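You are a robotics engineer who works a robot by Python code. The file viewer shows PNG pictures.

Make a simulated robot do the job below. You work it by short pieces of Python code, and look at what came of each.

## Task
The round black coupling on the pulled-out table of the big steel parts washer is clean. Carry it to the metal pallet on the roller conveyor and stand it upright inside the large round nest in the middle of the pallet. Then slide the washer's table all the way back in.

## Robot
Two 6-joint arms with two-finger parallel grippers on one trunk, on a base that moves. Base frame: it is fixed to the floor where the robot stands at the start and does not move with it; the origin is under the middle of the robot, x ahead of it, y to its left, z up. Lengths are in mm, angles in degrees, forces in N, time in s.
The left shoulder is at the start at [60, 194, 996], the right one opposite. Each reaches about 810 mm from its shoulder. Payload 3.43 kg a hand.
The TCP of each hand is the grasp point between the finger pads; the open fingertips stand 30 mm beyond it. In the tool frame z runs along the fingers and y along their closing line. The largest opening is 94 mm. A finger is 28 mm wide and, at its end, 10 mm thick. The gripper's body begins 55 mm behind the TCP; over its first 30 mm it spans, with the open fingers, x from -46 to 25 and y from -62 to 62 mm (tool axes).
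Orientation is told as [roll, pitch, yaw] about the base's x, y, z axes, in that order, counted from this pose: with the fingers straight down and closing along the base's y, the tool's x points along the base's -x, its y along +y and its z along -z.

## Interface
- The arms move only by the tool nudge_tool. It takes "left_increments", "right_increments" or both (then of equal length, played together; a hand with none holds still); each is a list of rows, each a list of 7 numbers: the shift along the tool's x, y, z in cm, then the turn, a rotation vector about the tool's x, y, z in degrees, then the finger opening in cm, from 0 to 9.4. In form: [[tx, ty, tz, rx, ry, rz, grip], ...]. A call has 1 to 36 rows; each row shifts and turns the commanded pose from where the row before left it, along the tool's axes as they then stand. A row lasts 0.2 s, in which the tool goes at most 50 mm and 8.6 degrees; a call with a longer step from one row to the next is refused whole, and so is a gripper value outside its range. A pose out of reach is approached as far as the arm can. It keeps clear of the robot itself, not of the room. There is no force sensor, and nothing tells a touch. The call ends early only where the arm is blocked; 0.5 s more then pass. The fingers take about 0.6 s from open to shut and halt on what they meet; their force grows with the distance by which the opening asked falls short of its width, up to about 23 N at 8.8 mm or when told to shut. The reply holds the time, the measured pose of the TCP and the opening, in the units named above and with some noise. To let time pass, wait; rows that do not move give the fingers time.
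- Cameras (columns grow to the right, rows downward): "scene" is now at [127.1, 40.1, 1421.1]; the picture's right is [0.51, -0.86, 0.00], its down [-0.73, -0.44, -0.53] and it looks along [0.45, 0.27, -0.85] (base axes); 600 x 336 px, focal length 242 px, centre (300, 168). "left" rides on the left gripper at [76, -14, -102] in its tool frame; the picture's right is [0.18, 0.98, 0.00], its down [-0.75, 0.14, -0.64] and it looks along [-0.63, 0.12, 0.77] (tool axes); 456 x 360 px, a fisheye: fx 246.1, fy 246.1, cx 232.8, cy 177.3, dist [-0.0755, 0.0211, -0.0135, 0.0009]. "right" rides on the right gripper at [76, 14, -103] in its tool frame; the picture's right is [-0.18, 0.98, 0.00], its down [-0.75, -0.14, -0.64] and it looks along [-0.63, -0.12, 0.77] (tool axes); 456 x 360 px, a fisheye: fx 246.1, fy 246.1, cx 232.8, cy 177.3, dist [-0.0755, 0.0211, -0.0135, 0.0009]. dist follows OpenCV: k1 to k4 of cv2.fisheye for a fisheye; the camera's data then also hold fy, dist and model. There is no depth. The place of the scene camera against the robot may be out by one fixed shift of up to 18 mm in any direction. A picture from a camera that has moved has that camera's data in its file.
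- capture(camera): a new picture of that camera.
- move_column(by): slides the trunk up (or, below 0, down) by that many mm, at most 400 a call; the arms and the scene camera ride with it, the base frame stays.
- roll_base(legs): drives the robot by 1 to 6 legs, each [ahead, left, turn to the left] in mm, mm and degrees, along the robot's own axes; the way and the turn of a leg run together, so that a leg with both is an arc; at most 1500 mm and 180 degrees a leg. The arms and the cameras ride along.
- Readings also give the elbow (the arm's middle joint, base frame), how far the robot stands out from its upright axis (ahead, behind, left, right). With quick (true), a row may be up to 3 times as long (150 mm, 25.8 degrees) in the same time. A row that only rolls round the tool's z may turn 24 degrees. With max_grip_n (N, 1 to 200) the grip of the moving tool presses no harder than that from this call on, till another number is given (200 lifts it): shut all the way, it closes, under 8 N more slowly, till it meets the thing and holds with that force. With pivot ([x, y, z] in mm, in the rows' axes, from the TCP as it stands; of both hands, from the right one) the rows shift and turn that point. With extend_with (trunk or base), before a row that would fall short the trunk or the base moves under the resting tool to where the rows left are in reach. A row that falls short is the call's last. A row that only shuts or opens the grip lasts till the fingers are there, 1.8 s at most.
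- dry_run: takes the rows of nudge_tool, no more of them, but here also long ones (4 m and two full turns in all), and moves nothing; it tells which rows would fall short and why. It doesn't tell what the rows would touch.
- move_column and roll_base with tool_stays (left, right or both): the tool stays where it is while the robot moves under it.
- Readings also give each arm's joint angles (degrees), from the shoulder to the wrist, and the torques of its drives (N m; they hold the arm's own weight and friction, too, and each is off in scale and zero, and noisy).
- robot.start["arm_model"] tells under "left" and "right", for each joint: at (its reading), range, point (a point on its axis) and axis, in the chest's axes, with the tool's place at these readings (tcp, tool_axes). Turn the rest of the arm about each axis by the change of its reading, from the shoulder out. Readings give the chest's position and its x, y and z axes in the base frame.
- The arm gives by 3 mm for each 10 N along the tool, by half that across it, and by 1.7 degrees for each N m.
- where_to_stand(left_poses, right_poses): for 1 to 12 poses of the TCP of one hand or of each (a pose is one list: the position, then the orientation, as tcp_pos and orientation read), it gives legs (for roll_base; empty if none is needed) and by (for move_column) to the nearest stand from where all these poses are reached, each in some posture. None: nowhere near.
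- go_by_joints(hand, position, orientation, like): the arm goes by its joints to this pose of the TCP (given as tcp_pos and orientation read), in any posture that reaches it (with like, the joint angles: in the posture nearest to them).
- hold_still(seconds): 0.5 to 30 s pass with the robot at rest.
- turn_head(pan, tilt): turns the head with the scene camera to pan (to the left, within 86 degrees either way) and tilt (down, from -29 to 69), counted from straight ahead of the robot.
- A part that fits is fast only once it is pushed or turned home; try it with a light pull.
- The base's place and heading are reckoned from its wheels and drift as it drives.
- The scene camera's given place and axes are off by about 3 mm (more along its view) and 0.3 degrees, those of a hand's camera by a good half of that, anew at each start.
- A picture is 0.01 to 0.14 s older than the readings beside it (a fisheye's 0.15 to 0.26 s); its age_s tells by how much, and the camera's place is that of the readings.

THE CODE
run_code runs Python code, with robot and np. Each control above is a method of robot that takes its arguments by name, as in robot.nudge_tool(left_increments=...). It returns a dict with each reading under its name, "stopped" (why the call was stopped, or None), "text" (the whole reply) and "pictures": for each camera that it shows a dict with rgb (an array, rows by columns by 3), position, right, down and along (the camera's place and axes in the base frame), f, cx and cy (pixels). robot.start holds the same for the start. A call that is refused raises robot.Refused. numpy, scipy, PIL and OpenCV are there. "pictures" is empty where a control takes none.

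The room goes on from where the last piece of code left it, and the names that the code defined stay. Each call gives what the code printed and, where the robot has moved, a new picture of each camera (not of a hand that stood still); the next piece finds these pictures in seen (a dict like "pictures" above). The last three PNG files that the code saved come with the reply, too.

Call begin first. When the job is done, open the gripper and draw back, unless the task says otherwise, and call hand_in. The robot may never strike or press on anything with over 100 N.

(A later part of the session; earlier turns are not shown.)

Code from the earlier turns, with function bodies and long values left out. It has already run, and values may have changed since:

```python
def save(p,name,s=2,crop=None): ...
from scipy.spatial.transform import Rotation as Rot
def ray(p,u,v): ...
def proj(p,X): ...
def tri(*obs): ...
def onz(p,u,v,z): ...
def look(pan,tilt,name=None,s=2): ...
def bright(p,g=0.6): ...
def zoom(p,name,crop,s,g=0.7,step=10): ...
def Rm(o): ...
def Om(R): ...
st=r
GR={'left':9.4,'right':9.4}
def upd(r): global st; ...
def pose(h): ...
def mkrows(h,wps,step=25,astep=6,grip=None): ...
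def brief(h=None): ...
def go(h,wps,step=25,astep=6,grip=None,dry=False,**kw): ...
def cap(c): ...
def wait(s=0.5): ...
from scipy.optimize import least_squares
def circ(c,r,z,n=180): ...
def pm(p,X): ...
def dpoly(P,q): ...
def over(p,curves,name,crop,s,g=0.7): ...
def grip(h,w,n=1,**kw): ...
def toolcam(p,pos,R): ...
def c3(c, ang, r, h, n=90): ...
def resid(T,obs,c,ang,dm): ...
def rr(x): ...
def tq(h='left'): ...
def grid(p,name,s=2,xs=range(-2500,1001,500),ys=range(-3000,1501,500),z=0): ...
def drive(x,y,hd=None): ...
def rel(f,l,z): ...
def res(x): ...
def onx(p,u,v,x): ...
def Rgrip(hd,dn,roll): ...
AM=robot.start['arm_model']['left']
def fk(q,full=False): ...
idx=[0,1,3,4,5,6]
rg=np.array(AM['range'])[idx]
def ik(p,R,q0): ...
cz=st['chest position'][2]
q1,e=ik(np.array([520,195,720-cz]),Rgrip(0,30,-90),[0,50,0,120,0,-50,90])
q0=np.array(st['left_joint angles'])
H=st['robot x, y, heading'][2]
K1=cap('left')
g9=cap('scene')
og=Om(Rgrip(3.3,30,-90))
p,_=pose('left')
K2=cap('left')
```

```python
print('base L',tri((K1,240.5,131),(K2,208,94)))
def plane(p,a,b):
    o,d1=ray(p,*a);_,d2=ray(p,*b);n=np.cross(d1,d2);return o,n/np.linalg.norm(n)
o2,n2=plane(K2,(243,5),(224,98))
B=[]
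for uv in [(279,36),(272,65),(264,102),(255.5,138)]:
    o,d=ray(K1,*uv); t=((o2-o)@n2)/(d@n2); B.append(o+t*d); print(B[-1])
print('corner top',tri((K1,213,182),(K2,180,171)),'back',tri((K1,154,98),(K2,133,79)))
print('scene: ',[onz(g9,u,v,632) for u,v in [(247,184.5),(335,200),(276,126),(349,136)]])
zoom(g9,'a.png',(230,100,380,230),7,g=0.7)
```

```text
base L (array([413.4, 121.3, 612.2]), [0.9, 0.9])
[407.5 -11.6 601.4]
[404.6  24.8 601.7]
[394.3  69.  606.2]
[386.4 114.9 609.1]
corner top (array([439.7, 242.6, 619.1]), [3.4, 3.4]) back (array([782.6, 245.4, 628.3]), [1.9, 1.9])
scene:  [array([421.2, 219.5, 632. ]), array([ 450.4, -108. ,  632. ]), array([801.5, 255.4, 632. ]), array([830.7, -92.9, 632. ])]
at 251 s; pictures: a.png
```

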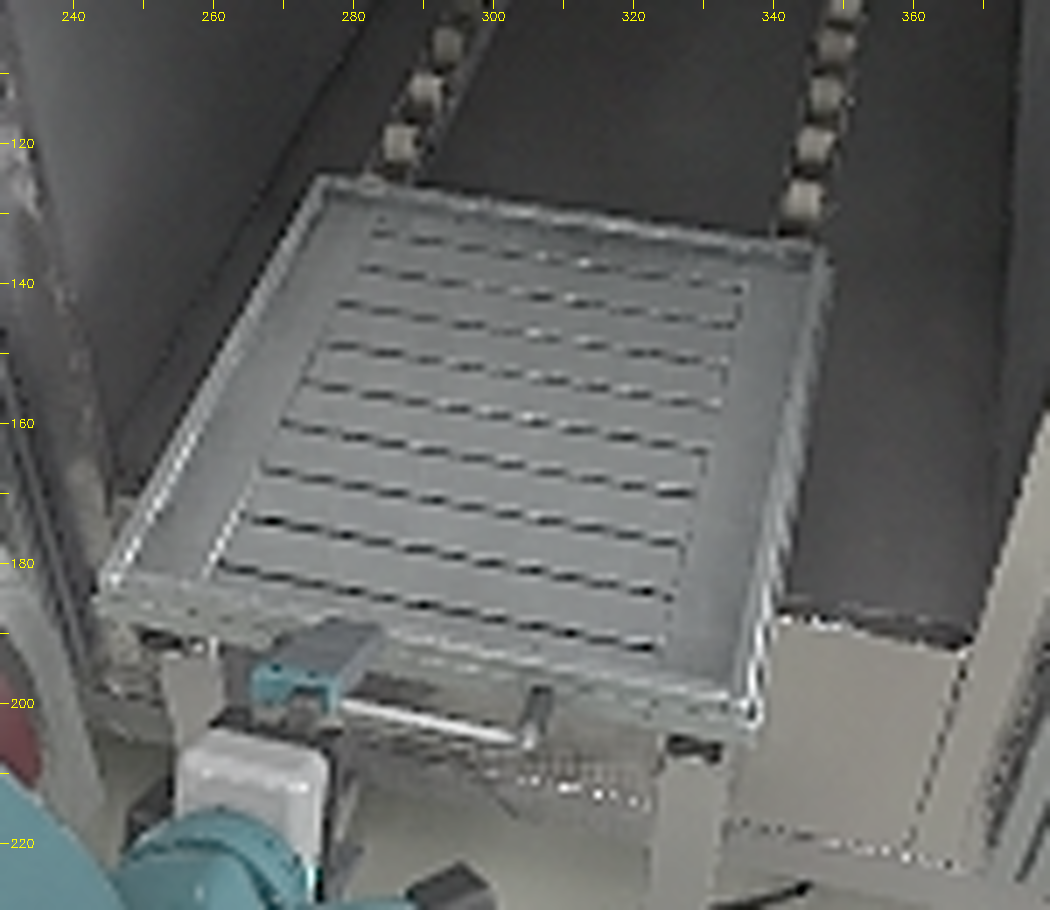

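```python
og=Om(Rgrip(4,30,-90))
r=go('left',[([325,48,645],og)],step=12,grip=6.0); wait(1)
K3=cap('left')
bar=lambda c,a=4,L=65: np.array([[c[0]-s*np.sin(np.radians(a)),c[1]+s*np.cos(np.radians(a)),c[2]] for s in np.linspace(-L,L,20)])
over(K3,[bar([388,52,609])],'a.png',(100,0,340,200),5,g=0.7)
```

```text
left [323.7, 47.5, 643.0] [-60.1, -0.5, 93.9] w 59.8 q [7.6, 53.3, 0.0, 122.1, 4.8, -58.0, 66.4] tq [-5.07, -12.79, -0.31, -1.45, -0.32, -1.14, -0.05] el [85.1, 118.3, 1009.8]
t 252.1 base [-230.1, -180.2, 2.9] chest [-233.6, -183.3, 867.5] out [615.0, 309.0, 355.0, 365.0] stopped None
at 253 s; pictures: scene, left, a.png
```

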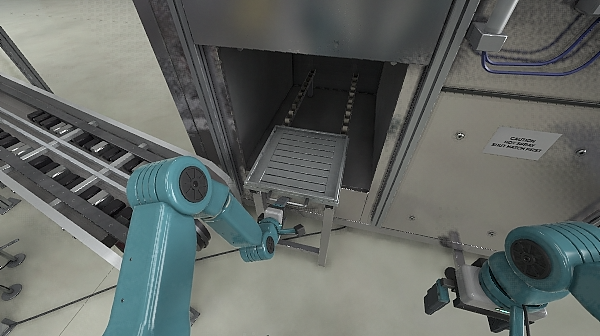

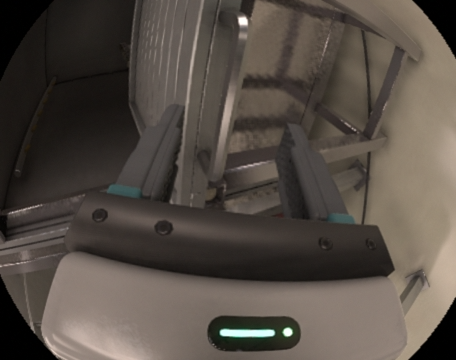

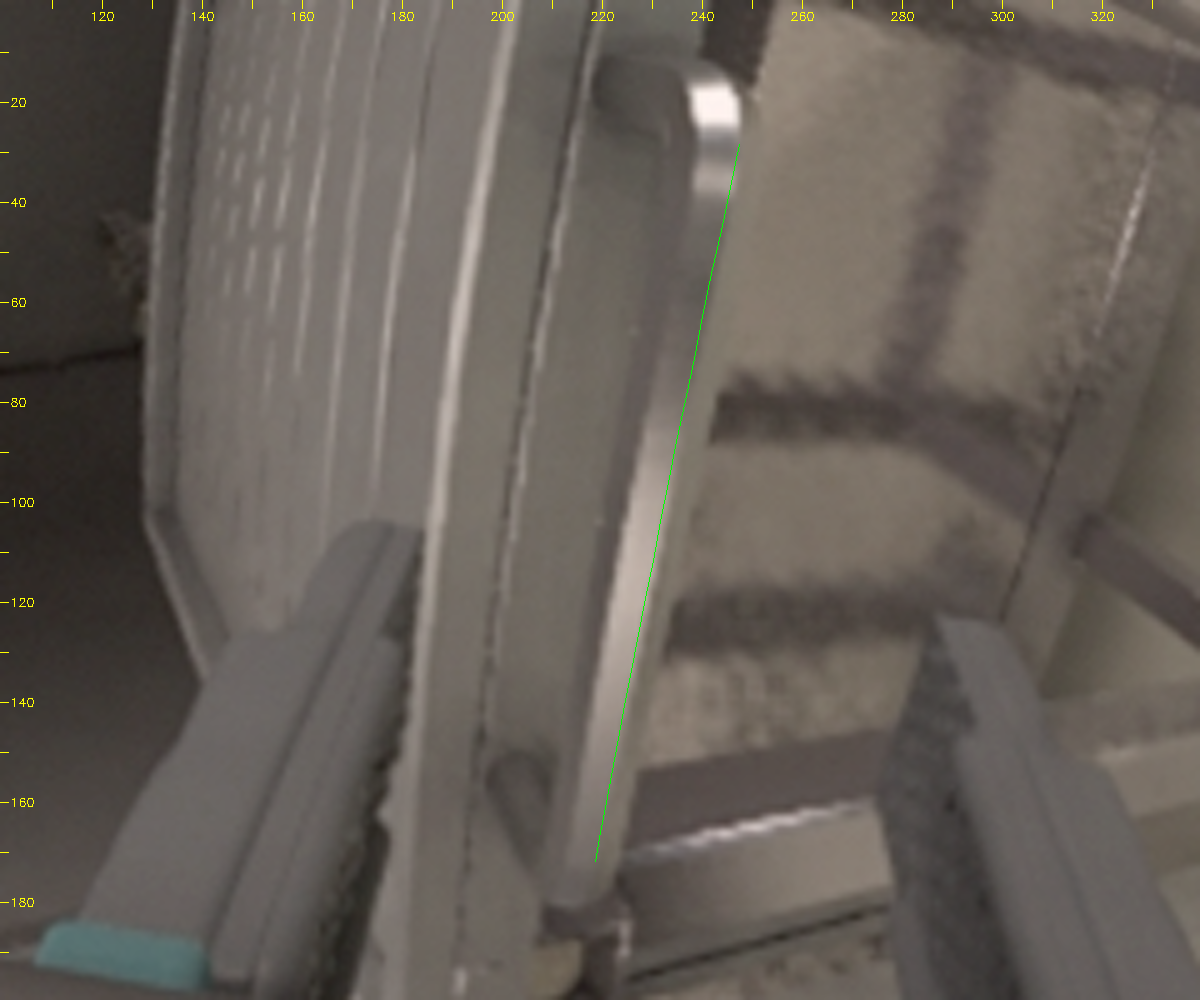

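```python
print('base L',tri((K1,240.5,131),(K2,208,94),(K3,203,155)),'base R',tri((K1,264,28),(K3,225,18)))
print('bend R',tri((K1,278,33),(K3,241,23)),'bend L',tri((K1,253,142),(K2,221,105),(K3,215.5,174)))
ob=[(K1,[(277,42),(272,65),(264,102),(255.5,138)]),(K2,[(242,5),(231,55),(223,98)]),(K3,[(240,40),(233.5,80),(226,120),(217.5,165)])]
def res(x):
    o=[]
    for p,Q in ob:
        Pp=pm(p,bar([x[0],52,x[1]],x[2],90)); o+=[dpoly(Pp,np.array(q)) for q in Q]
    return o
f=least_squares(res,[388,610,4]); print(f.x,np.round(f.fun,1)); BX=f.x
```

```text
base L (array([415.8, 122.8, 610.2]), [1.2, 0.9, 0.5]) base R (array([426.2, -15. , 609.8]), [0.3, 0.3])
bend R (array([400.5, -15.5, 610.2]), [0.2, 0.2]) bend L (array([383.6, 118.3, 612.7]), [0.9, 0.6, 0.8])
[394.7 607.7   5.2] [0.6 0.3 0.3 0.5 0.5 0.6 0.8 0.3 0.8 0.6 0.2]
at 253 s; pictures: none, as the robot has not moved
```

```python
og=Om(Rgrip(4.3,30,-90)); zt=Rm(og)[:,2]; bc=np.array([392,52,609.5])
r=go('left',[(bc-48*zt,og)],step=8,grip=3.4); wait()
r=go('left',[(bc-17*zt,og)],step=5); print(tq()); brief('left')
K4=cap('left'); over(K4,[bar(bc,4.3)],'a.png',(130,20,340,220),5,g=0.7)
```

```text
left [352.7, 49.1, 635.0] [-59.8, 0.3, 94.4] w 33.3 q [7.4, 55.8, 0.0, 114.9, 5.6, -53.0, 66.4] tq [-4.87, -13.47, -0.21, -1.86, -0.45, -1.07, -0.02] el [91.8, 115.9, 995.9]
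t 254.3 base [-230.1, -180.2, 2.9] chest [-233.6, -183.0, 867.5] out [637.0, 309.0, 355.0, 365.0] stopped None
left [376.2, 50.1, 618.5] [-60.4, 0.1, 94.4] w 33.3 q [7.7, 60.3, 0.0, 107.6, 5.3, -50.8, 66.2] tq [-5.56, -14.38, -0.32, -1.88, -0.37, -1.04, -0.03] el [104.1, 111.1, 973.7]
t 256.6 base [-230.1, -180.2, 2.9] chest [-233.5, -183.1, 867.5] out [662.0, 309.0, 355.0, 365.0] stopped None
[-5.48, -14.24, -0.27, -2.1, -0.35, -1.05, -0.03]
left [376.0, 50.1, 618.7] [-60.4, 0.1, 94.4] w 33.3 q [7.7, 60.3, 0.0, 107.7, 5.3, -50.8, 66.2] tq [-5.51, -14.14, -0.31, -2.07, -0.34, -1.05, -0.04] el [104.1, 111.1, 973.7]
t 258.1 base [-230.1, -180.2, 2.9] chest [-233.6, -183.1, 867.5] out [662.0, 309.0, 355.0, 365.0] stopped None
at 258 s; pictures: scene, left, a.png
```

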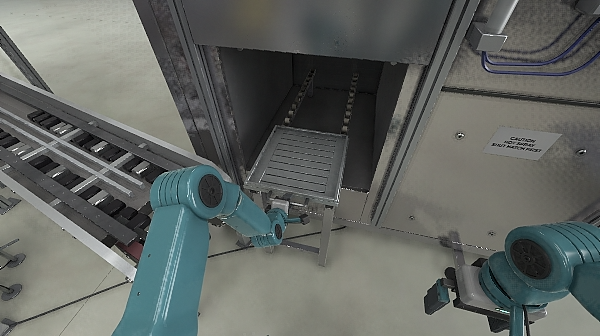

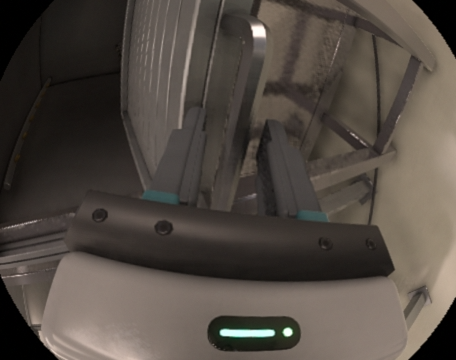

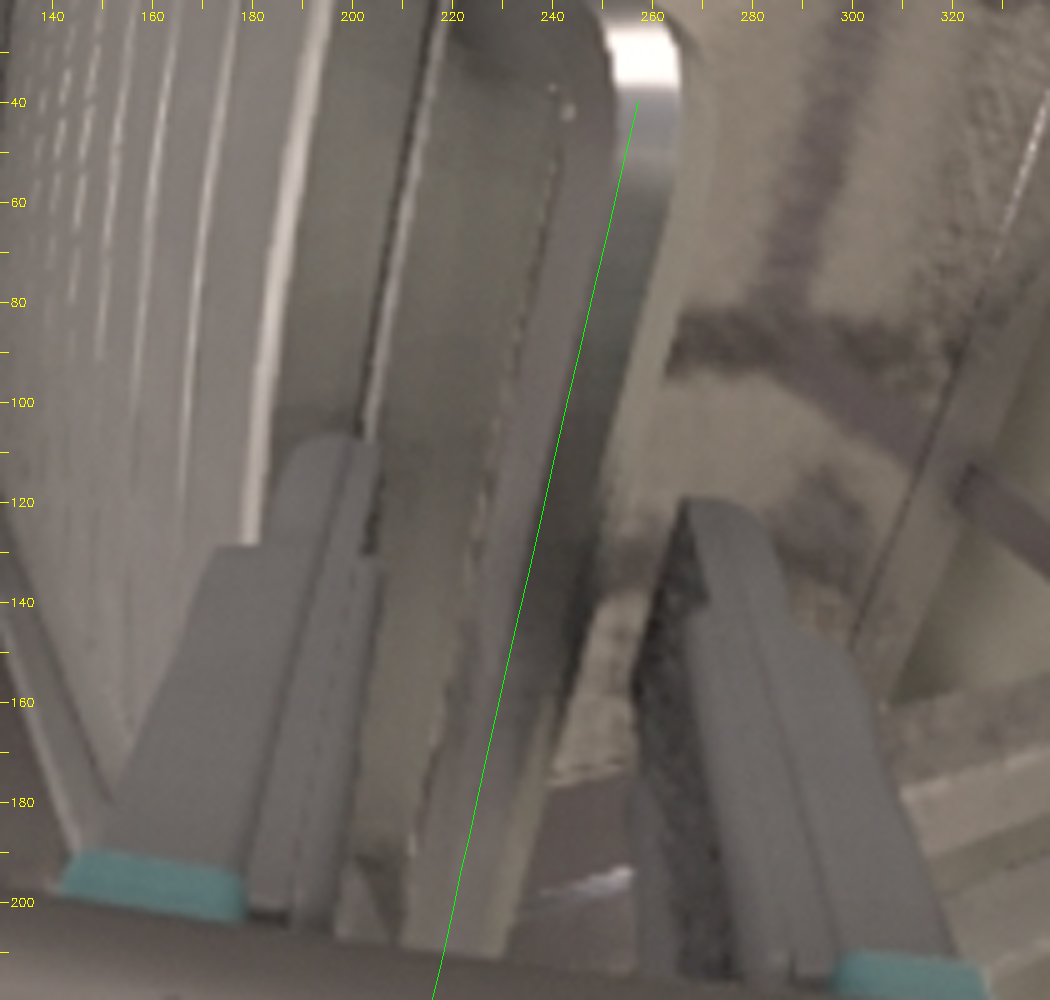

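```python
upd(robot.nudge_tool(left_increments=[[0,0,0.2,0,0,0,2.4],[0,0,0,0,0,0,1.8]]))
grip('left',0,2); print(tq()); brief('left')
DIR=np.array([np.cos(np.radians(4.3)),np.sin(np.radians(4.3)),0]); LAT=np.array([-DIR[1],DIR[0],0])
P0=pose('left')[0].copy(); CMD=0
def push(mm,step=4,side=0,up=0):
    global CMD
    n=int(np.ceil(abs(mm)/step)); d=Rm(og).T@(DIR*mm+LAT*side+np.array([0,0,up]))/n/10
    r=upd(robot.nudge_tool(left_increments=[[float(d[0]),float(d[1]),float(d[2]),0,0,0,GR['left']]]*n)); CMD+=mm
    s=r['stopped']; t0=r['left_joint torques']; wait(0.5)
    e=pose('left')[0]-P0
    print('cmd',CMD,'along %.1f lat %.1f z %.1f'%(e@DIR,e@LAT,e[2]),st['left_orientation'],'w',st['left_gripper_width'],st['left_joint torques'],s)
    return s,e@DIR
push(15); push(25)
K5=cap('left'); zoom(K5,'a.png',(130,20,340,220),4,g=0.7)
```

```text
left [378.1, 49.0, 615.9] [-60.0, 0.0, 94.2] w 14.0 q [7.7, 60.5, 0.0, 107.1, 5.3, -50.2, 65.9] tq [-5.98, -15.6, -0.33, -3.97, -0.42, -1.59, 0.09] el [104.7, 112.2, 974.0]
t 259.3 base [-230.1, -180.2, 2.9] chest [-233.6, -183.1, 867.5] out [658.0, 309.0, 355.0, 365.0] stopped None
[-6.03, -15.85, -0.29, -3.71, -0.42, -1.64, 0.09]
left [378.1, 49.0, 615.9] [-60.0, 0.0, 94.2] w 14.0 q [7.7, 60.6, 0.0, 107.0, 5.3, -50.2, 65.9] tq [-5.99, -15.88, -0.27, -3.66, -0.44, -1.63, 0.1] el [104.7, 112.2, 974.0]
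t 260.8 base [-230.1, -180.2, 2.9] chest [-233.7, -183.1, 867.5] out [658.0, 309.0, 355.0, 365.0] stopped None
cmd 15 along 11.1 lat -1.4 z 0.8 [-59.9, 0.0, 94.1] w 14.0 [-5.13, -17.09, -0.25, -6.16, -0.25, -2.14, 0.09] None
cmd 40 along 37.3 lat -0.8 z 0.3 [-59.8, 0.0, 94.0] w 14.0 [-6.13, -17.52, -0.26, -6.26, -0.35, -2.08, 0.08] None
at 265 s; pictures: scene, left, a.png
```

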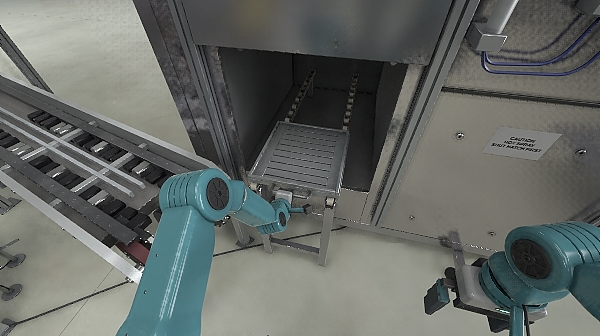

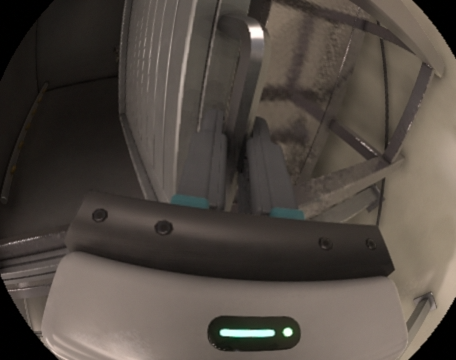

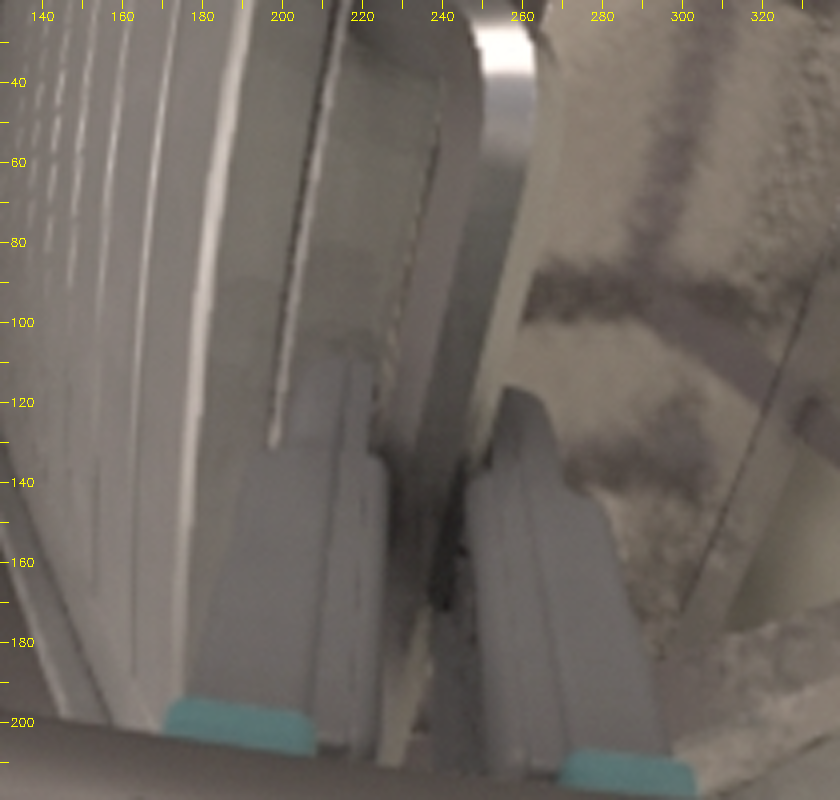

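```python
def pushrun(total,stepmm=12,lagmax=6.5):
    last=st['left_joint torques'][3]
    for i in range(int(total/stepmm)):
        s,a=push(stepmm); t4=st['left_joint torques'][3]
        if s or CMD-a>lagmax or abs(t4-last)>2.5: print('resistance'); return True
        last=t4
    return False
pushrun(120)
```

```text
cmd 52 along 49.5 lat -0.0 z -0.1 [-59.8, 0.0, 94.0] w 14.0 [-7.26, -18.41, -0.24, -6.77, -0.41, -2.44, 0.02] None
cmd 64 along 62.9 lat -0.6 z 0.2 [-59.8, 0.1, 94.0] w 14.0 [-5.99, -18.97, -0.23, -7.16, -0.37, -2.41, 0.11] None
cmd 76 along 73.6 lat -0.8 z 0.8 [-59.8, 0.1, 94.0] w 14.0 [-5.6, -18.57, -0.21, -7.0, -0.36, -2.26, 0.13] None
cmd 88 along 87.1 lat -1.4 z 0.3 [-59.8, 0.1, 93.9] w 14.0 [-5.75, -19.0, -0.24, -7.41, -0.19, -2.37, 0.03] None
cmd 100 along 99.1 lat -0.2 z 0.9 [-59.9, 0.0, 94.0] w 14.0 [-4.51, -17.87, -0.23, -6.76, -0.05, -2.15, 0.09] None
cmd 112 along 110.3 lat -1.1 z -0.5 [-59.9, 0.0, 93.9] w 14.0 [-6.01, -18.9, -0.33, -6.8, -0.4, -1.96, 0.16] None
cmd 124 along 122.3 lat -2.5 z 0.7 [-60.0, 0.1, 93.9] w 14.0 [-5.0, -19.04, -0.31, -7.32, -0.06, -2.13, 0.04] None
cmd 136 along 133.3 lat -0.5 z 0.6 [-59.9, -0.1, 93.9] w 14.0 [-4.3, -19.83, -0.2, -7.67, 0.05, -2.35, -0.01] None
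cmd 148 along 147.6 lat -2.5 z -0.6 [-59.9, -0.1, 93.9] w 14.0 [-6.15, -19.69, -0.23, -7.73, -0.29, -2.19, 0.17] None
cmd 160 along 159.9 lat -2.0 z 0.0 [-59.9, -0.1, 93.9] w 14.0 [-5.75, -20.16, -0.38, -7.92, -0.27, -2.2, 0.15] None
at 279 s; pictures: scene, left
```

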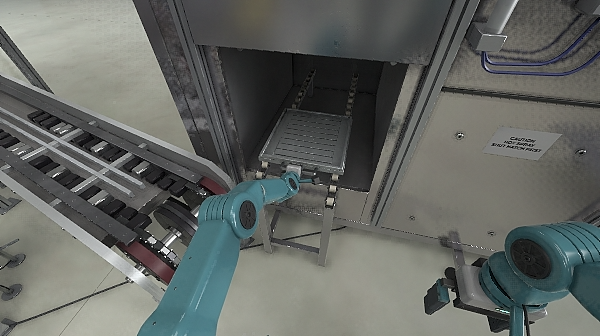

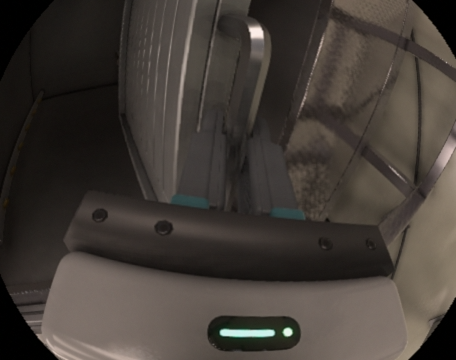

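```python
Kref=cap('left'); Pref=pose('left')[0].copy()
grip('left',3.6,2)
upd(robot.nudge_tool(left_increments=[[0,0,-0.6,0,0,0,3.6]]*5)); wait(); K6=cap('left'); P6=pose('left')[0].copy(); print(P6)
r=upd(robot.roll_base(legs=[[250,0,0]],tool_stays='left')); wait(); brief()
K7=cap('left')
save(np.hstack([bright(K6)[0:230,120:340],bright(K7)[0:230,120:340]]),'a.png',3)
```

```text
left [539.7, 61.7, 615.9] [-60.3, -0.1, 94.5] w 35.9 q [5.9, 79.2, 0.0, 53.5, 21.0, -16.4, 50.0] tq [-6.83, -17.44, -0.18, -4.76, -0.25, -0.97, 0.0] el [131.4, 68.7, 881.4]
t 280.2 base [-230.1, -180.2, 2.9] chest [-233.2, -182.2, 868.4] out [826.0, 309.0, 355.0, 365.0] stopped None
[511.6  60.  630.7]
left [502.4, 58.3, 630.6] [-60.3, -0.1, 94.6] w 35.9 q [10.5, 54.6, 0.0, 133.7, 1.8, -71.1, 67.5] tq [-4.59, -12.03, -0.19, -0.08, -0.41, -1.06, -0.03] el [326.0, 143.4, 996.9]
right [348.9, -371.3, 848.9] [0.0, 0.0, 3.3] w 94.0 q [-8.5, -1.7, 0.0, 127.7, -23.2, 59.2, 21.2] tq [-3.01, -3.62, -0.51, -4.6, -0.1, 0.0, 0.0] el [109.6, -466.3, 1170.0]
t 288.6 base [6.2, -169.4, 3.2] chest [6.8, -171.5, 868.8] out [548.0, 318.0, 360.0, 365.0] stopped None
at 289 s; pictures: scene, right, left, a.png
```

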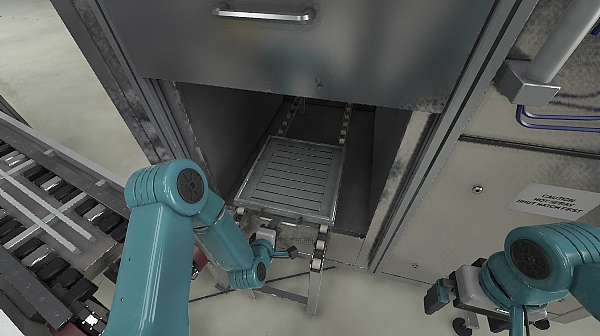

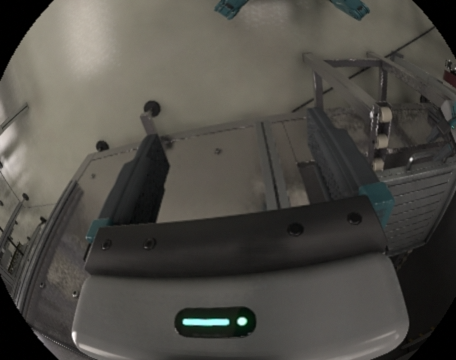

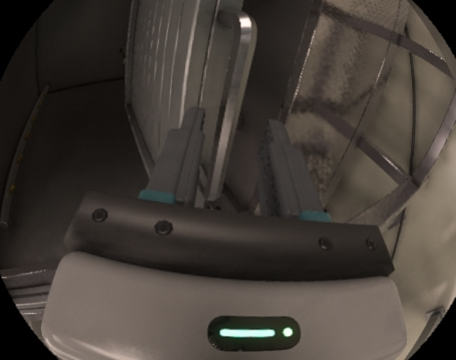

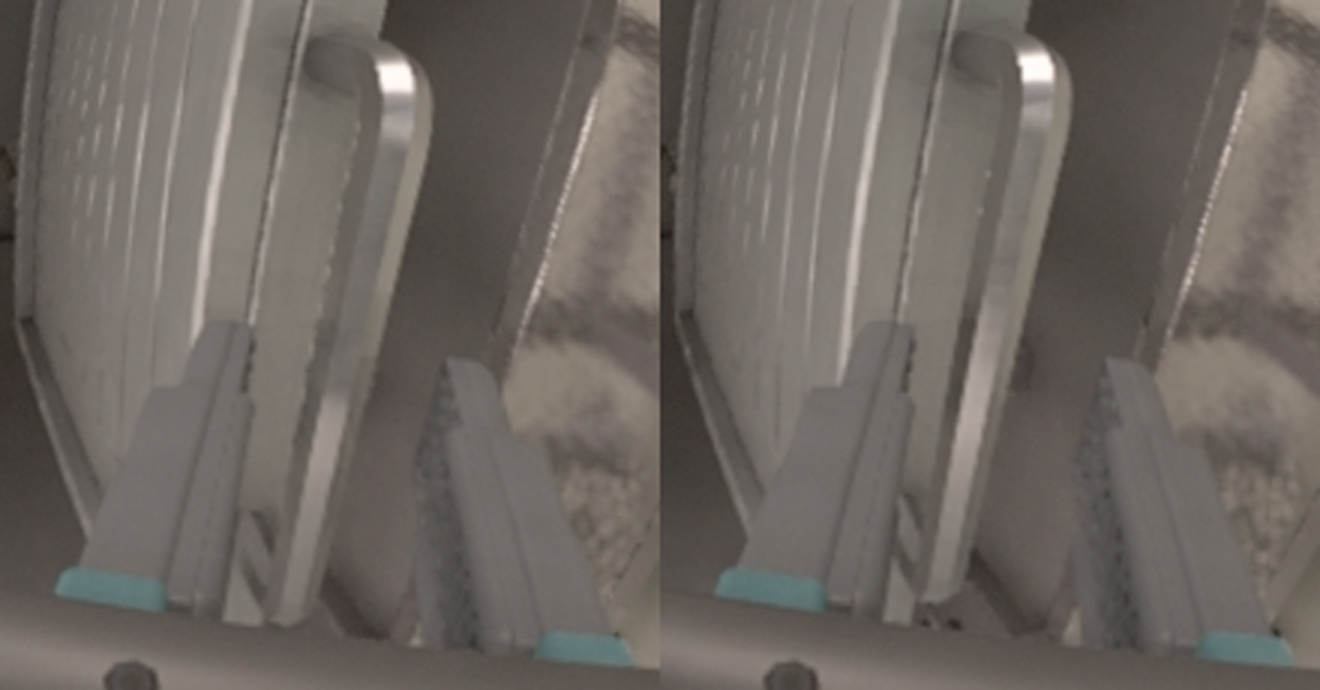

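```python
r=go('left',[(P6,og)],step=5); wait(); K8=cap('left')
r=go('left',[(Pref+np.array([1,0,0.5]),og)],step=5); print(tq()); brief('left'); K9=cap('left')
save(np.vstack([np.hstack([bright(K6)[0:230,120:340],bright(K8)[0:230,120:340]]),np.hstack([bright(Kref)[0:230,120:340],bright(K9)[0:230,120:340]])]),'a.png',2.5)
```

```text
left [510.7, 61.8, 632.9] [-60.0, 0.1, 94.3] w 35.9 q [10.5, 54.0, 0.0, 132.0, 1.6, -68.4, 67.4] tq [-5.15, -11.88, -0.3, -0.17, -0.36, -0.95, 0.01] el [324.1, 143.8, 1001.3]
t 289.5 base [6.2, -169.4, 3.2] chest [6.6, -171.4, 868.8] out [557.0, 318.0, 361.0, 365.0] stopped None
left [537.5, 58.8, 616.9] [-60.1, -0.1, 94.4] w 35.9 q [9.8, 57.2, 0.0, 125.2, 2.4, -65.0, 67.3] tq [-5.14, -12.5, -0.26, -0.83, -0.34, -0.98, -0.04] el [333.6, 137.4, 989.0]
t 291.6 base [6.2, -169.4, 3.2] chest [6.7, -171.5, 868.8] out [583.0, 318.0, 353.0, 365.0] stopped None
[-4.86, -12.78, -0.27, -0.67, -0.39, -1.05, -0.04]
left [537.3, 58.7, 617.0] [-60.1, 0.0, 94.2] w 35.9 q [9.8, 57.2, 0.0, 125.3, 2.4, -65.0, 67.3] tq [-4.85, -12.63, -0.22, -0.69, -0.38, -1.05, -0.04] el [333.6, 137.4, 989.0]
t 293.1 base [6.2, -169.4, 3.2] chest [6.7, -171.5, 868.8] out [583.0, 318.0, 353.0, 365.0] stopped None
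at 293 s; pictures: scene, left, a.png
```

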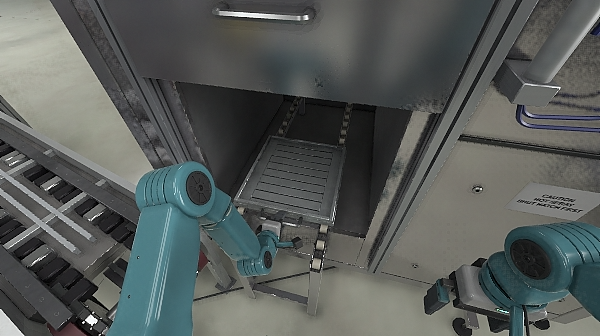

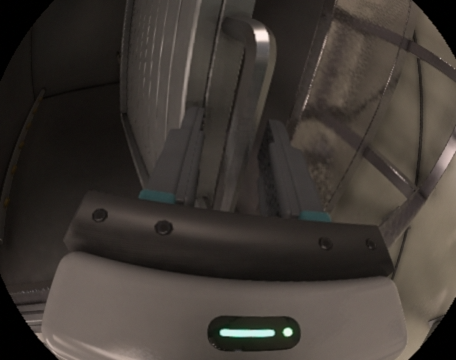

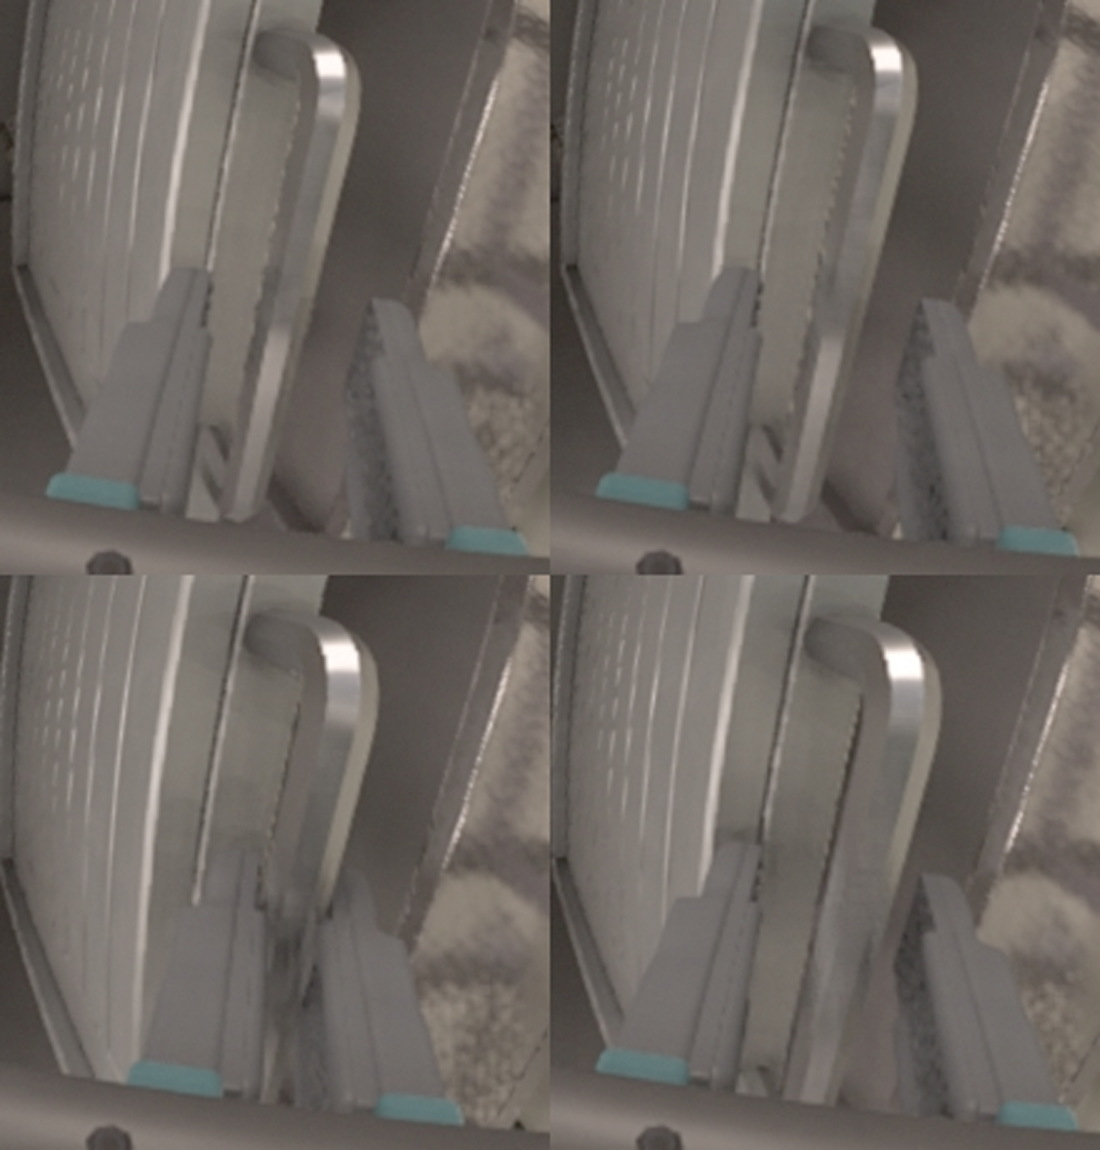

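```python
upd(robot.nudge_tool(left_increments=[[0,0.2,0,0,0,0,2.6],[0,0,0,0,0,0,1.8]]))
grip('left',0,2); print(tq()); brief('left')
P00=P0.copy(); P0=pose('left')[0].copy(); CMD=0
push(12); hit=pushrun(228)
```

```text
left [534.9, 58.7, 615.9] [-60.1, -0.1, 94.1] w 13.7 q [10.2, 57.4, 0.0, 125.6, 2.0, -65.5, 67.2] tq [-4.68, -11.84, -0.23, -1.02, -0.34, -0.76, 0.04] el [332.5, 137.0, 982.5]
t 294.4 base [6.2, -169.4, 3.2] chest [6.4, -171.5, 868.8] out [575.0, 317.0, 355.0, 365.0] stopped None
[-4.7, -11.9, -0.29, -1.04, -0.32, -0.78, 0.04]
left [534.9, 58.7, 615.9] [-60.1, -0.1, 94.1] w 13.7 q [10.2, 57.4, 0.0, 125.6, 2.0, -65.5, 67.2] tq [-4.72, -11.9, -0.31, -1.04, -0.32, -0.77, 0.02] el [332.5, 137.0, 982.5]
t 295.9 base [6.2, -169.4, 3.2] chest [6.5, -171.5, 868.8] out [575.0, 317.0, 355.0, 365.0] stopped None
cmd 12 along 11.5 lat 0.2 z 0.8 [-60.0, -0.1, 94.2] w 13.6 [-3.92, -13.27, -0.22, -3.46, -0.07, -1.35, 0.03] None
cmd 24 along 22.2 lat -0.3 z 0.3 [-59.8, 0.0, 94.2] w 13.6 [-6.04, -15.2, -0.24, -4.52, -0.67, -1.97, 0.06] None
cmd 36 along 34.7 lat -0.8 z 1.2 [-59.8, 0.0, 94.2] w 13.6 [-7.12, -13.65, -0.26, -3.98, -1.01, -1.37, 0.08] None
cmd 48 along 47.4 lat -0.1 z -0.7 [-59.8, 0.0, 94.2] w 13.6 [-7.16, -14.44, -0.3, -4.36, -0.93, -1.59, 0.06] None
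cmd 60 along 58.3 lat -0.1 z -0.4 [-59.8, 0.0, 94.2] w 13.6 [-6.56, -13.51, -0.3, -4.17, -0.75, -1.23, 0.05] None
cmd 72 along 72.1 lat -0.7 z 0.1 [-60.1, 0.0, 94.1] w 13.6 [-5.69, -11.42, -0.31, -3.15, -0.4, -0.48, 0.01] None
cmd 84 along 82.8 lat -1.4 z 0.1 [-60.1, 0.0, 94.1] w 13.6 [-6.52, -13.32, -0.21, -4.07, -0.56, -0.96, 0.06] None
cmd 96 along 96.6 lat -0.4 z -0.6 [-60.1, -0.1, 94.1] w 13.6 [-7.27, -12.31, -0.3, -3.16, -0.69, -0.59, 0.07] None
cmd 108 along 106.2 lat 0.0 z 0.1 [-60.0, -0.1, 94.1] w 13.6 [-5.3, -15.22, -0.26, -5.59, -0.31, -1.53, 0.05] None
cmd 120 along 119.0 lat -1.4 z 1.8 [-60.0, -0.1, 94.1] w 13.6 [-5.63, -15.01, -0.33, -5.18, -0.32, -1.48, 0.04] None
cmd 132 along 129.7 lat 0.2 z -0.8 [-60.0, -0.1, 94.1] w 13.6 [-6.33, -15.28, -0.29, -5.44, -0.41, -1.44, 0.04] None
cmd 144 along 144.0 lat -0.6 z 1.0 [-59.7, -0.1, 94.0] w 13.6 [-6.16, -15.18, -0.27, -5.37, -0.33, -1.46, 0.01] None
cmd 156 along 156.0 lat -0.7 z 0.5 [-59.9, 0.0, 94.0] w 13.6 [-4.48, -16.02, -0.32, -5.51, 0.06, -1.62, -0.05] None
cmd 168 along 167.2 lat -0.7 z 0.2 [-59.9, 0.0, 94.0] w 13.6 [-6.04, -15.19, -0.27, -5.03, -0.19, -1.09, 0.01] None
cmd 180 along 178.7 lat -1.7 z -0.2 [-60.0, 0.0, 94.1] w 13.6 [-5.41, -15.94, -0.29, -5.38, -0.16, -1.3, 0.01] None
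cmd 192 along 193.3 lat -2.2 z -0.2 [-60.1, 0.0, 94.1] w 13.6 [-6.1, -14.39, -0.25, -4.25, -0.4, -0.77, 0.17] None
cmd 204 along 202.1 lat -0.6 z 0.1 [-60.1, -0.1, 94.1] w 13.6 [-5.9, -16.98, -0.28, -4.26, -0.04, -1.13, -0.13] stopped in row 3 (left hand): the arm was blocked; the commanded pose is now the measured one
resistance
at 321 s; pictures: scene, left
```

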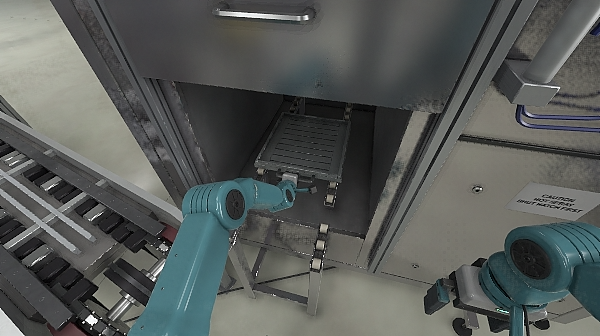

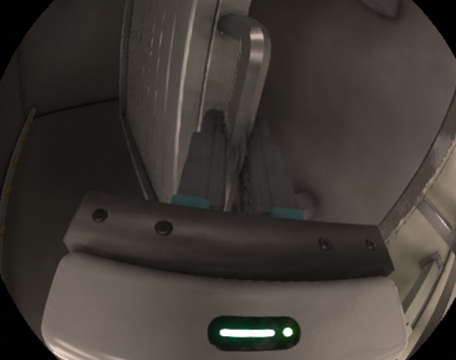

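```python
brief('left')
CMD=202; Ka=cap('left'); ga=cap('scene')
for i in range(5):
    s,a=push(3,step=1.5)
    if s or CMD-a>8: break
Kb=cap('left'); gb=cap('scene')
save(np.hstack([bright(Ka)[0:230,0:340],bright(Kb)[0:230,0:340]]),'a.png',2)
save(np.hstack([bright(ga)[90:230,230:380],bright(gb)[90:230,230:380]]),'b.png',4)
```

```text
left [736.5, 73.3, 616.0] [-60.1, -0.1, 94.1] w 13.6 q [6.5, 71.5, 0.0, 72.6, 11.0, -26.7, 59.9] tq [-5.9, -16.98, -0.28, -4.26, -0.04, -1.13, -0.13] el [364.1, 100.7, 920.2]
t 321.3 base [6.2, -169.4, 3.2] chest [6.9, -170.3, 868.6] out [776.0, 317.0, 353.0, 365.0] stopped None
cmd 205 along 202.1 lat -0.5 z 0.1 [-59.9, -0.1, 94.1] w 13.6 [-6.32, -18.47, -0.28, -6.14, -0.31, -1.57, -0.03] None
cmd 208 along 202.1 lat -0.5 z 0.1 [-59.8, -0.1, 94.0] w 13.6 [-9.29, -19.0, -0.24, -7.89, -0.66, -1.83, -0.02] None
cmd 211 along 202.2 lat -0.5 z 0.1 [-59.6, 0.0, 94.0] w 13.6 [-8.49, -18.92, -0.26, -9.27, -0.52, -2.29, -0.13] None
at 325 s; pictures: scene, a.png, b.png
```

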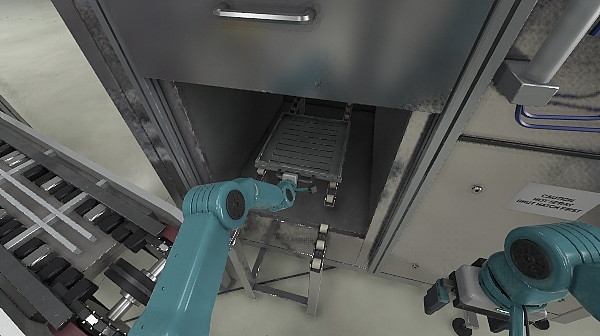

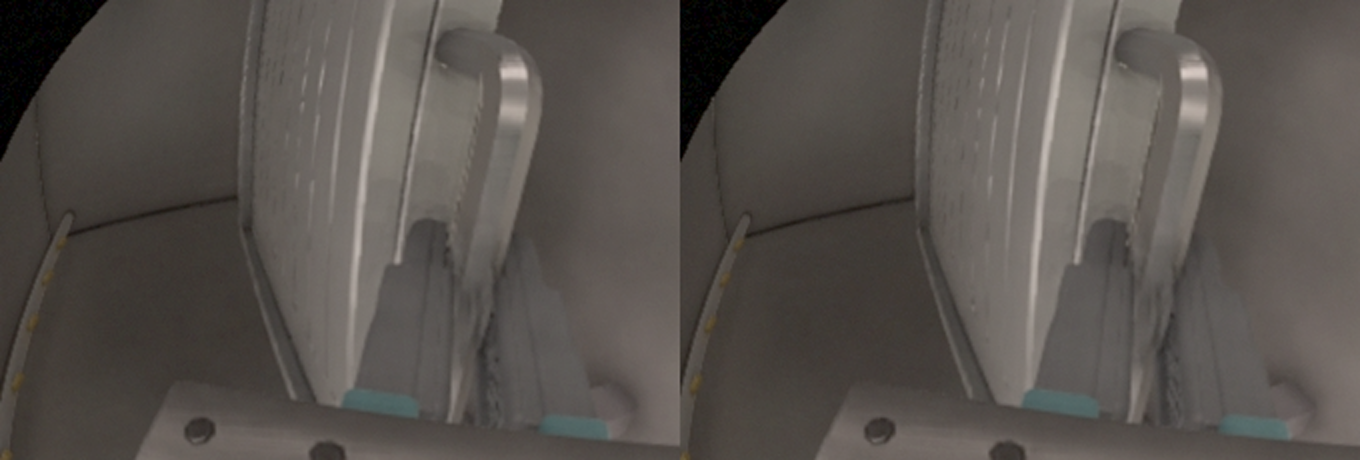

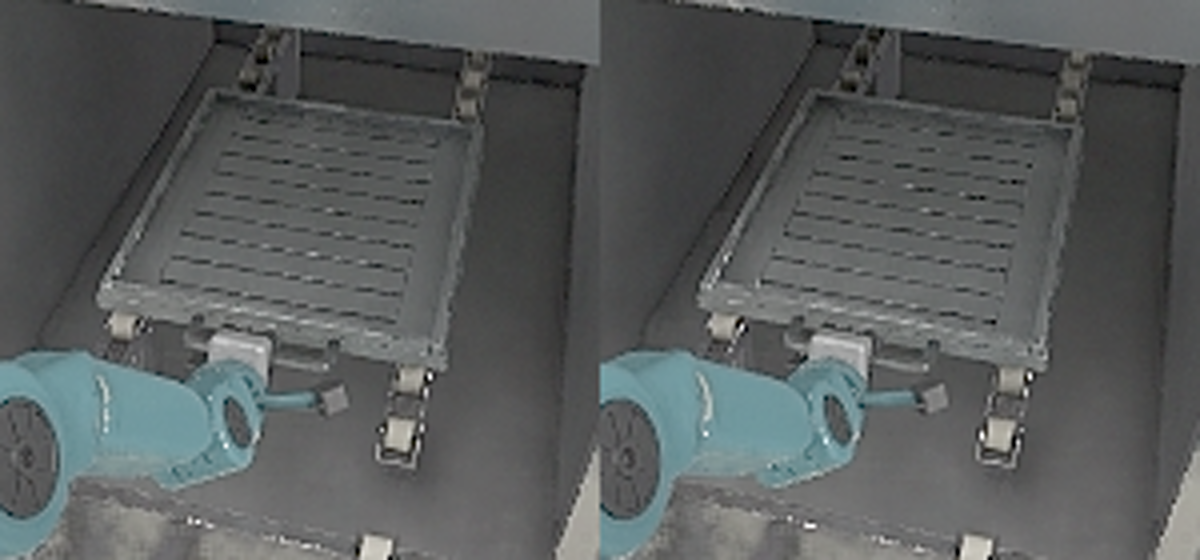

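```python
for i in range(3):
    s,a=push(3,step=1.5)
    if s: break
Kb=cap('left')
save(np.hstack([bright(Ka)[0:230,0:340],bright(Kb)[0:230,0:340]]),'a.png',2)
```

```text
cmd 214 along 202.2 lat -0.5 z 0.1 [-59.4, 0.1, 94.0] w 13.6 [-8.69, -20.99, -0.25, -11.92, -0.87, -3.0, 0.0] None
cmd 217 along 202.3 lat -0.5 z 0.1 [-59.2, 0.0, 93.9] w 13.6 [-10.25, -21.9, -0.24, -13.69, -0.98, -3.47, -0.08] None
cmd 220 along 202.2 lat -0.5 z 0.1 [-59.2, 0.0, 93.9] w 13.6 [-4.61, -14.5, -0.26, -4.77, -0.14, -0.77, -0.04] stopped in row 2 (left hand): the arm was blocked; the commanded pose is now the measured one
at 328 s; pictures: scene, a.png
```

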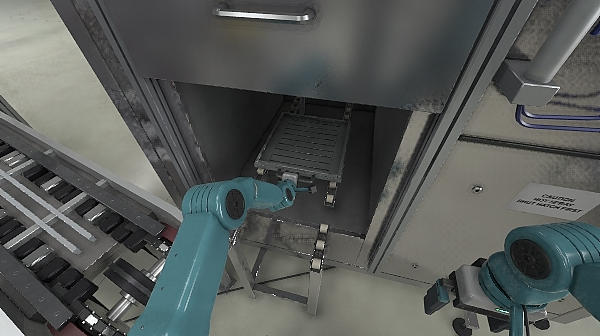

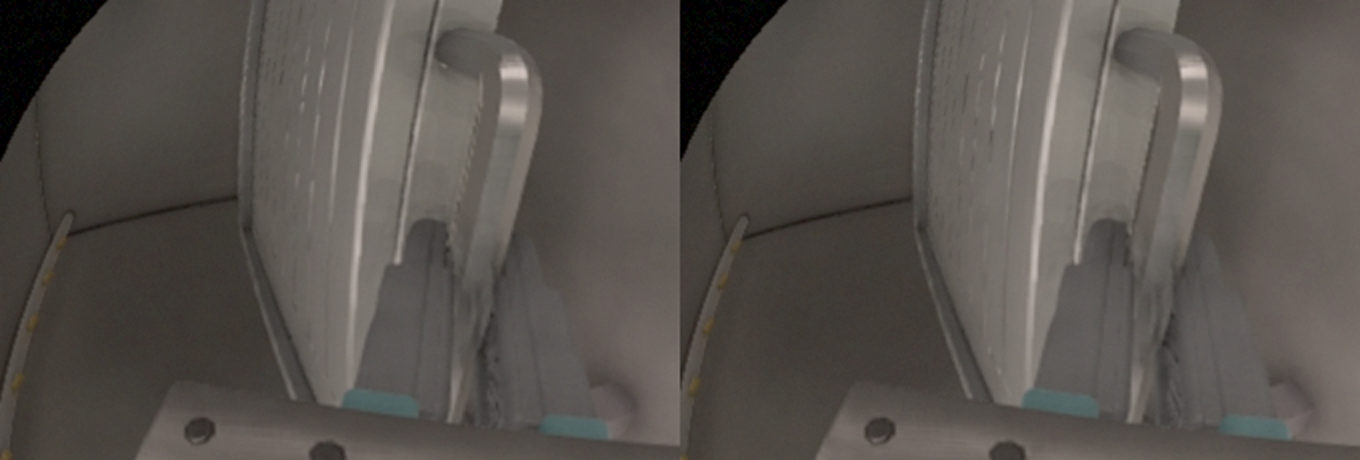

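```python
wait(); brief('left')
CMD=202; push(2,step=1)
Pend=pose('left')[0].copy(); g_in=cap('scene')
upd(robot.nudge_tool(left_increments=[[0,0,0,0,0,0,w] for w in (1.0,1.6,2.4,3.4,3.4)])); GR['left']=3.4; wait(); brief('left')
upd(robot.nudge_tool(left_increments=[[0,0,-0.6,0,0,0,3.4]]*8)); wait(); brief('left')
Kc=cap('left'); g_rel=cap('scene')
save(np.hstack([bright(g_in)[90:230,230:380],bright(g_rel)[90:230,230:380]]),'b.png',4)
bend=Pend+(bc-P00)
over(Kc,[bar(bend,4.3)],'a.png',(110,0,340,220),4,g=0.6)
```

```text
left [736.6, 73.4, 616.0] [-59.2, 0.0, 93.9] w 13.6 q [6.4, 71.5, 0.0, 72.0, 12.1, -25.4, 58.9] tq [-4.72, -14.81, -0.32, -4.35, 0.07, -0.88, -0.13] el [364.5, 98.7, 922.5]
t 328.8 base [6.2, -169.4, 3.2] chest [6.0, -170.2, 868.2] out [776.0, 317.0, 353.0, 365.0] stopped None
cmd 204 along 202.2 lat -0.5 z 0.1 [-59.2, 0.0, 93.9] w 13.6 [-6.15, -15.4, -0.25, -5.69, -0.31, -0.99, -0.04] None
left [740.3, 72.1, 612.7] [-59.0, 0.0, 93.9] w 34.5 q [6.4, 72.3, 0.0, 70.3, 12.8, -24.3, 58.1] tq [-6.64, -16.74, -0.3, -4.23, -0.25, -0.96, -0.03] el [365.1, 96.4, 915.6]
t 332.1 base [6.2, -169.4, 3.2] chest [7.6, -171.7, 868.4] out [785.0, 317.0, 353.0, 365.0] stopped None
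left [698.6, 69.1, 638.4] [-59.0, 0.0, 93.9] w 34.5 q [5.9, 63.4, 0.0, 86.8, 10.9, -31.9, 60.8] tq [-6.16, -15.56, -0.32, -3.66, -0.29, -0.96, -0.02] el [349.8, 107.5, 962.4]
t 334.6 base [6.2, -169.4, 3.2] chest [7.7, -171.7, 868.4] out [744.0, 317.0, 353.0, 365.0] stopped None
at 335 s; pictures: scene, left, b.png, a.png
```

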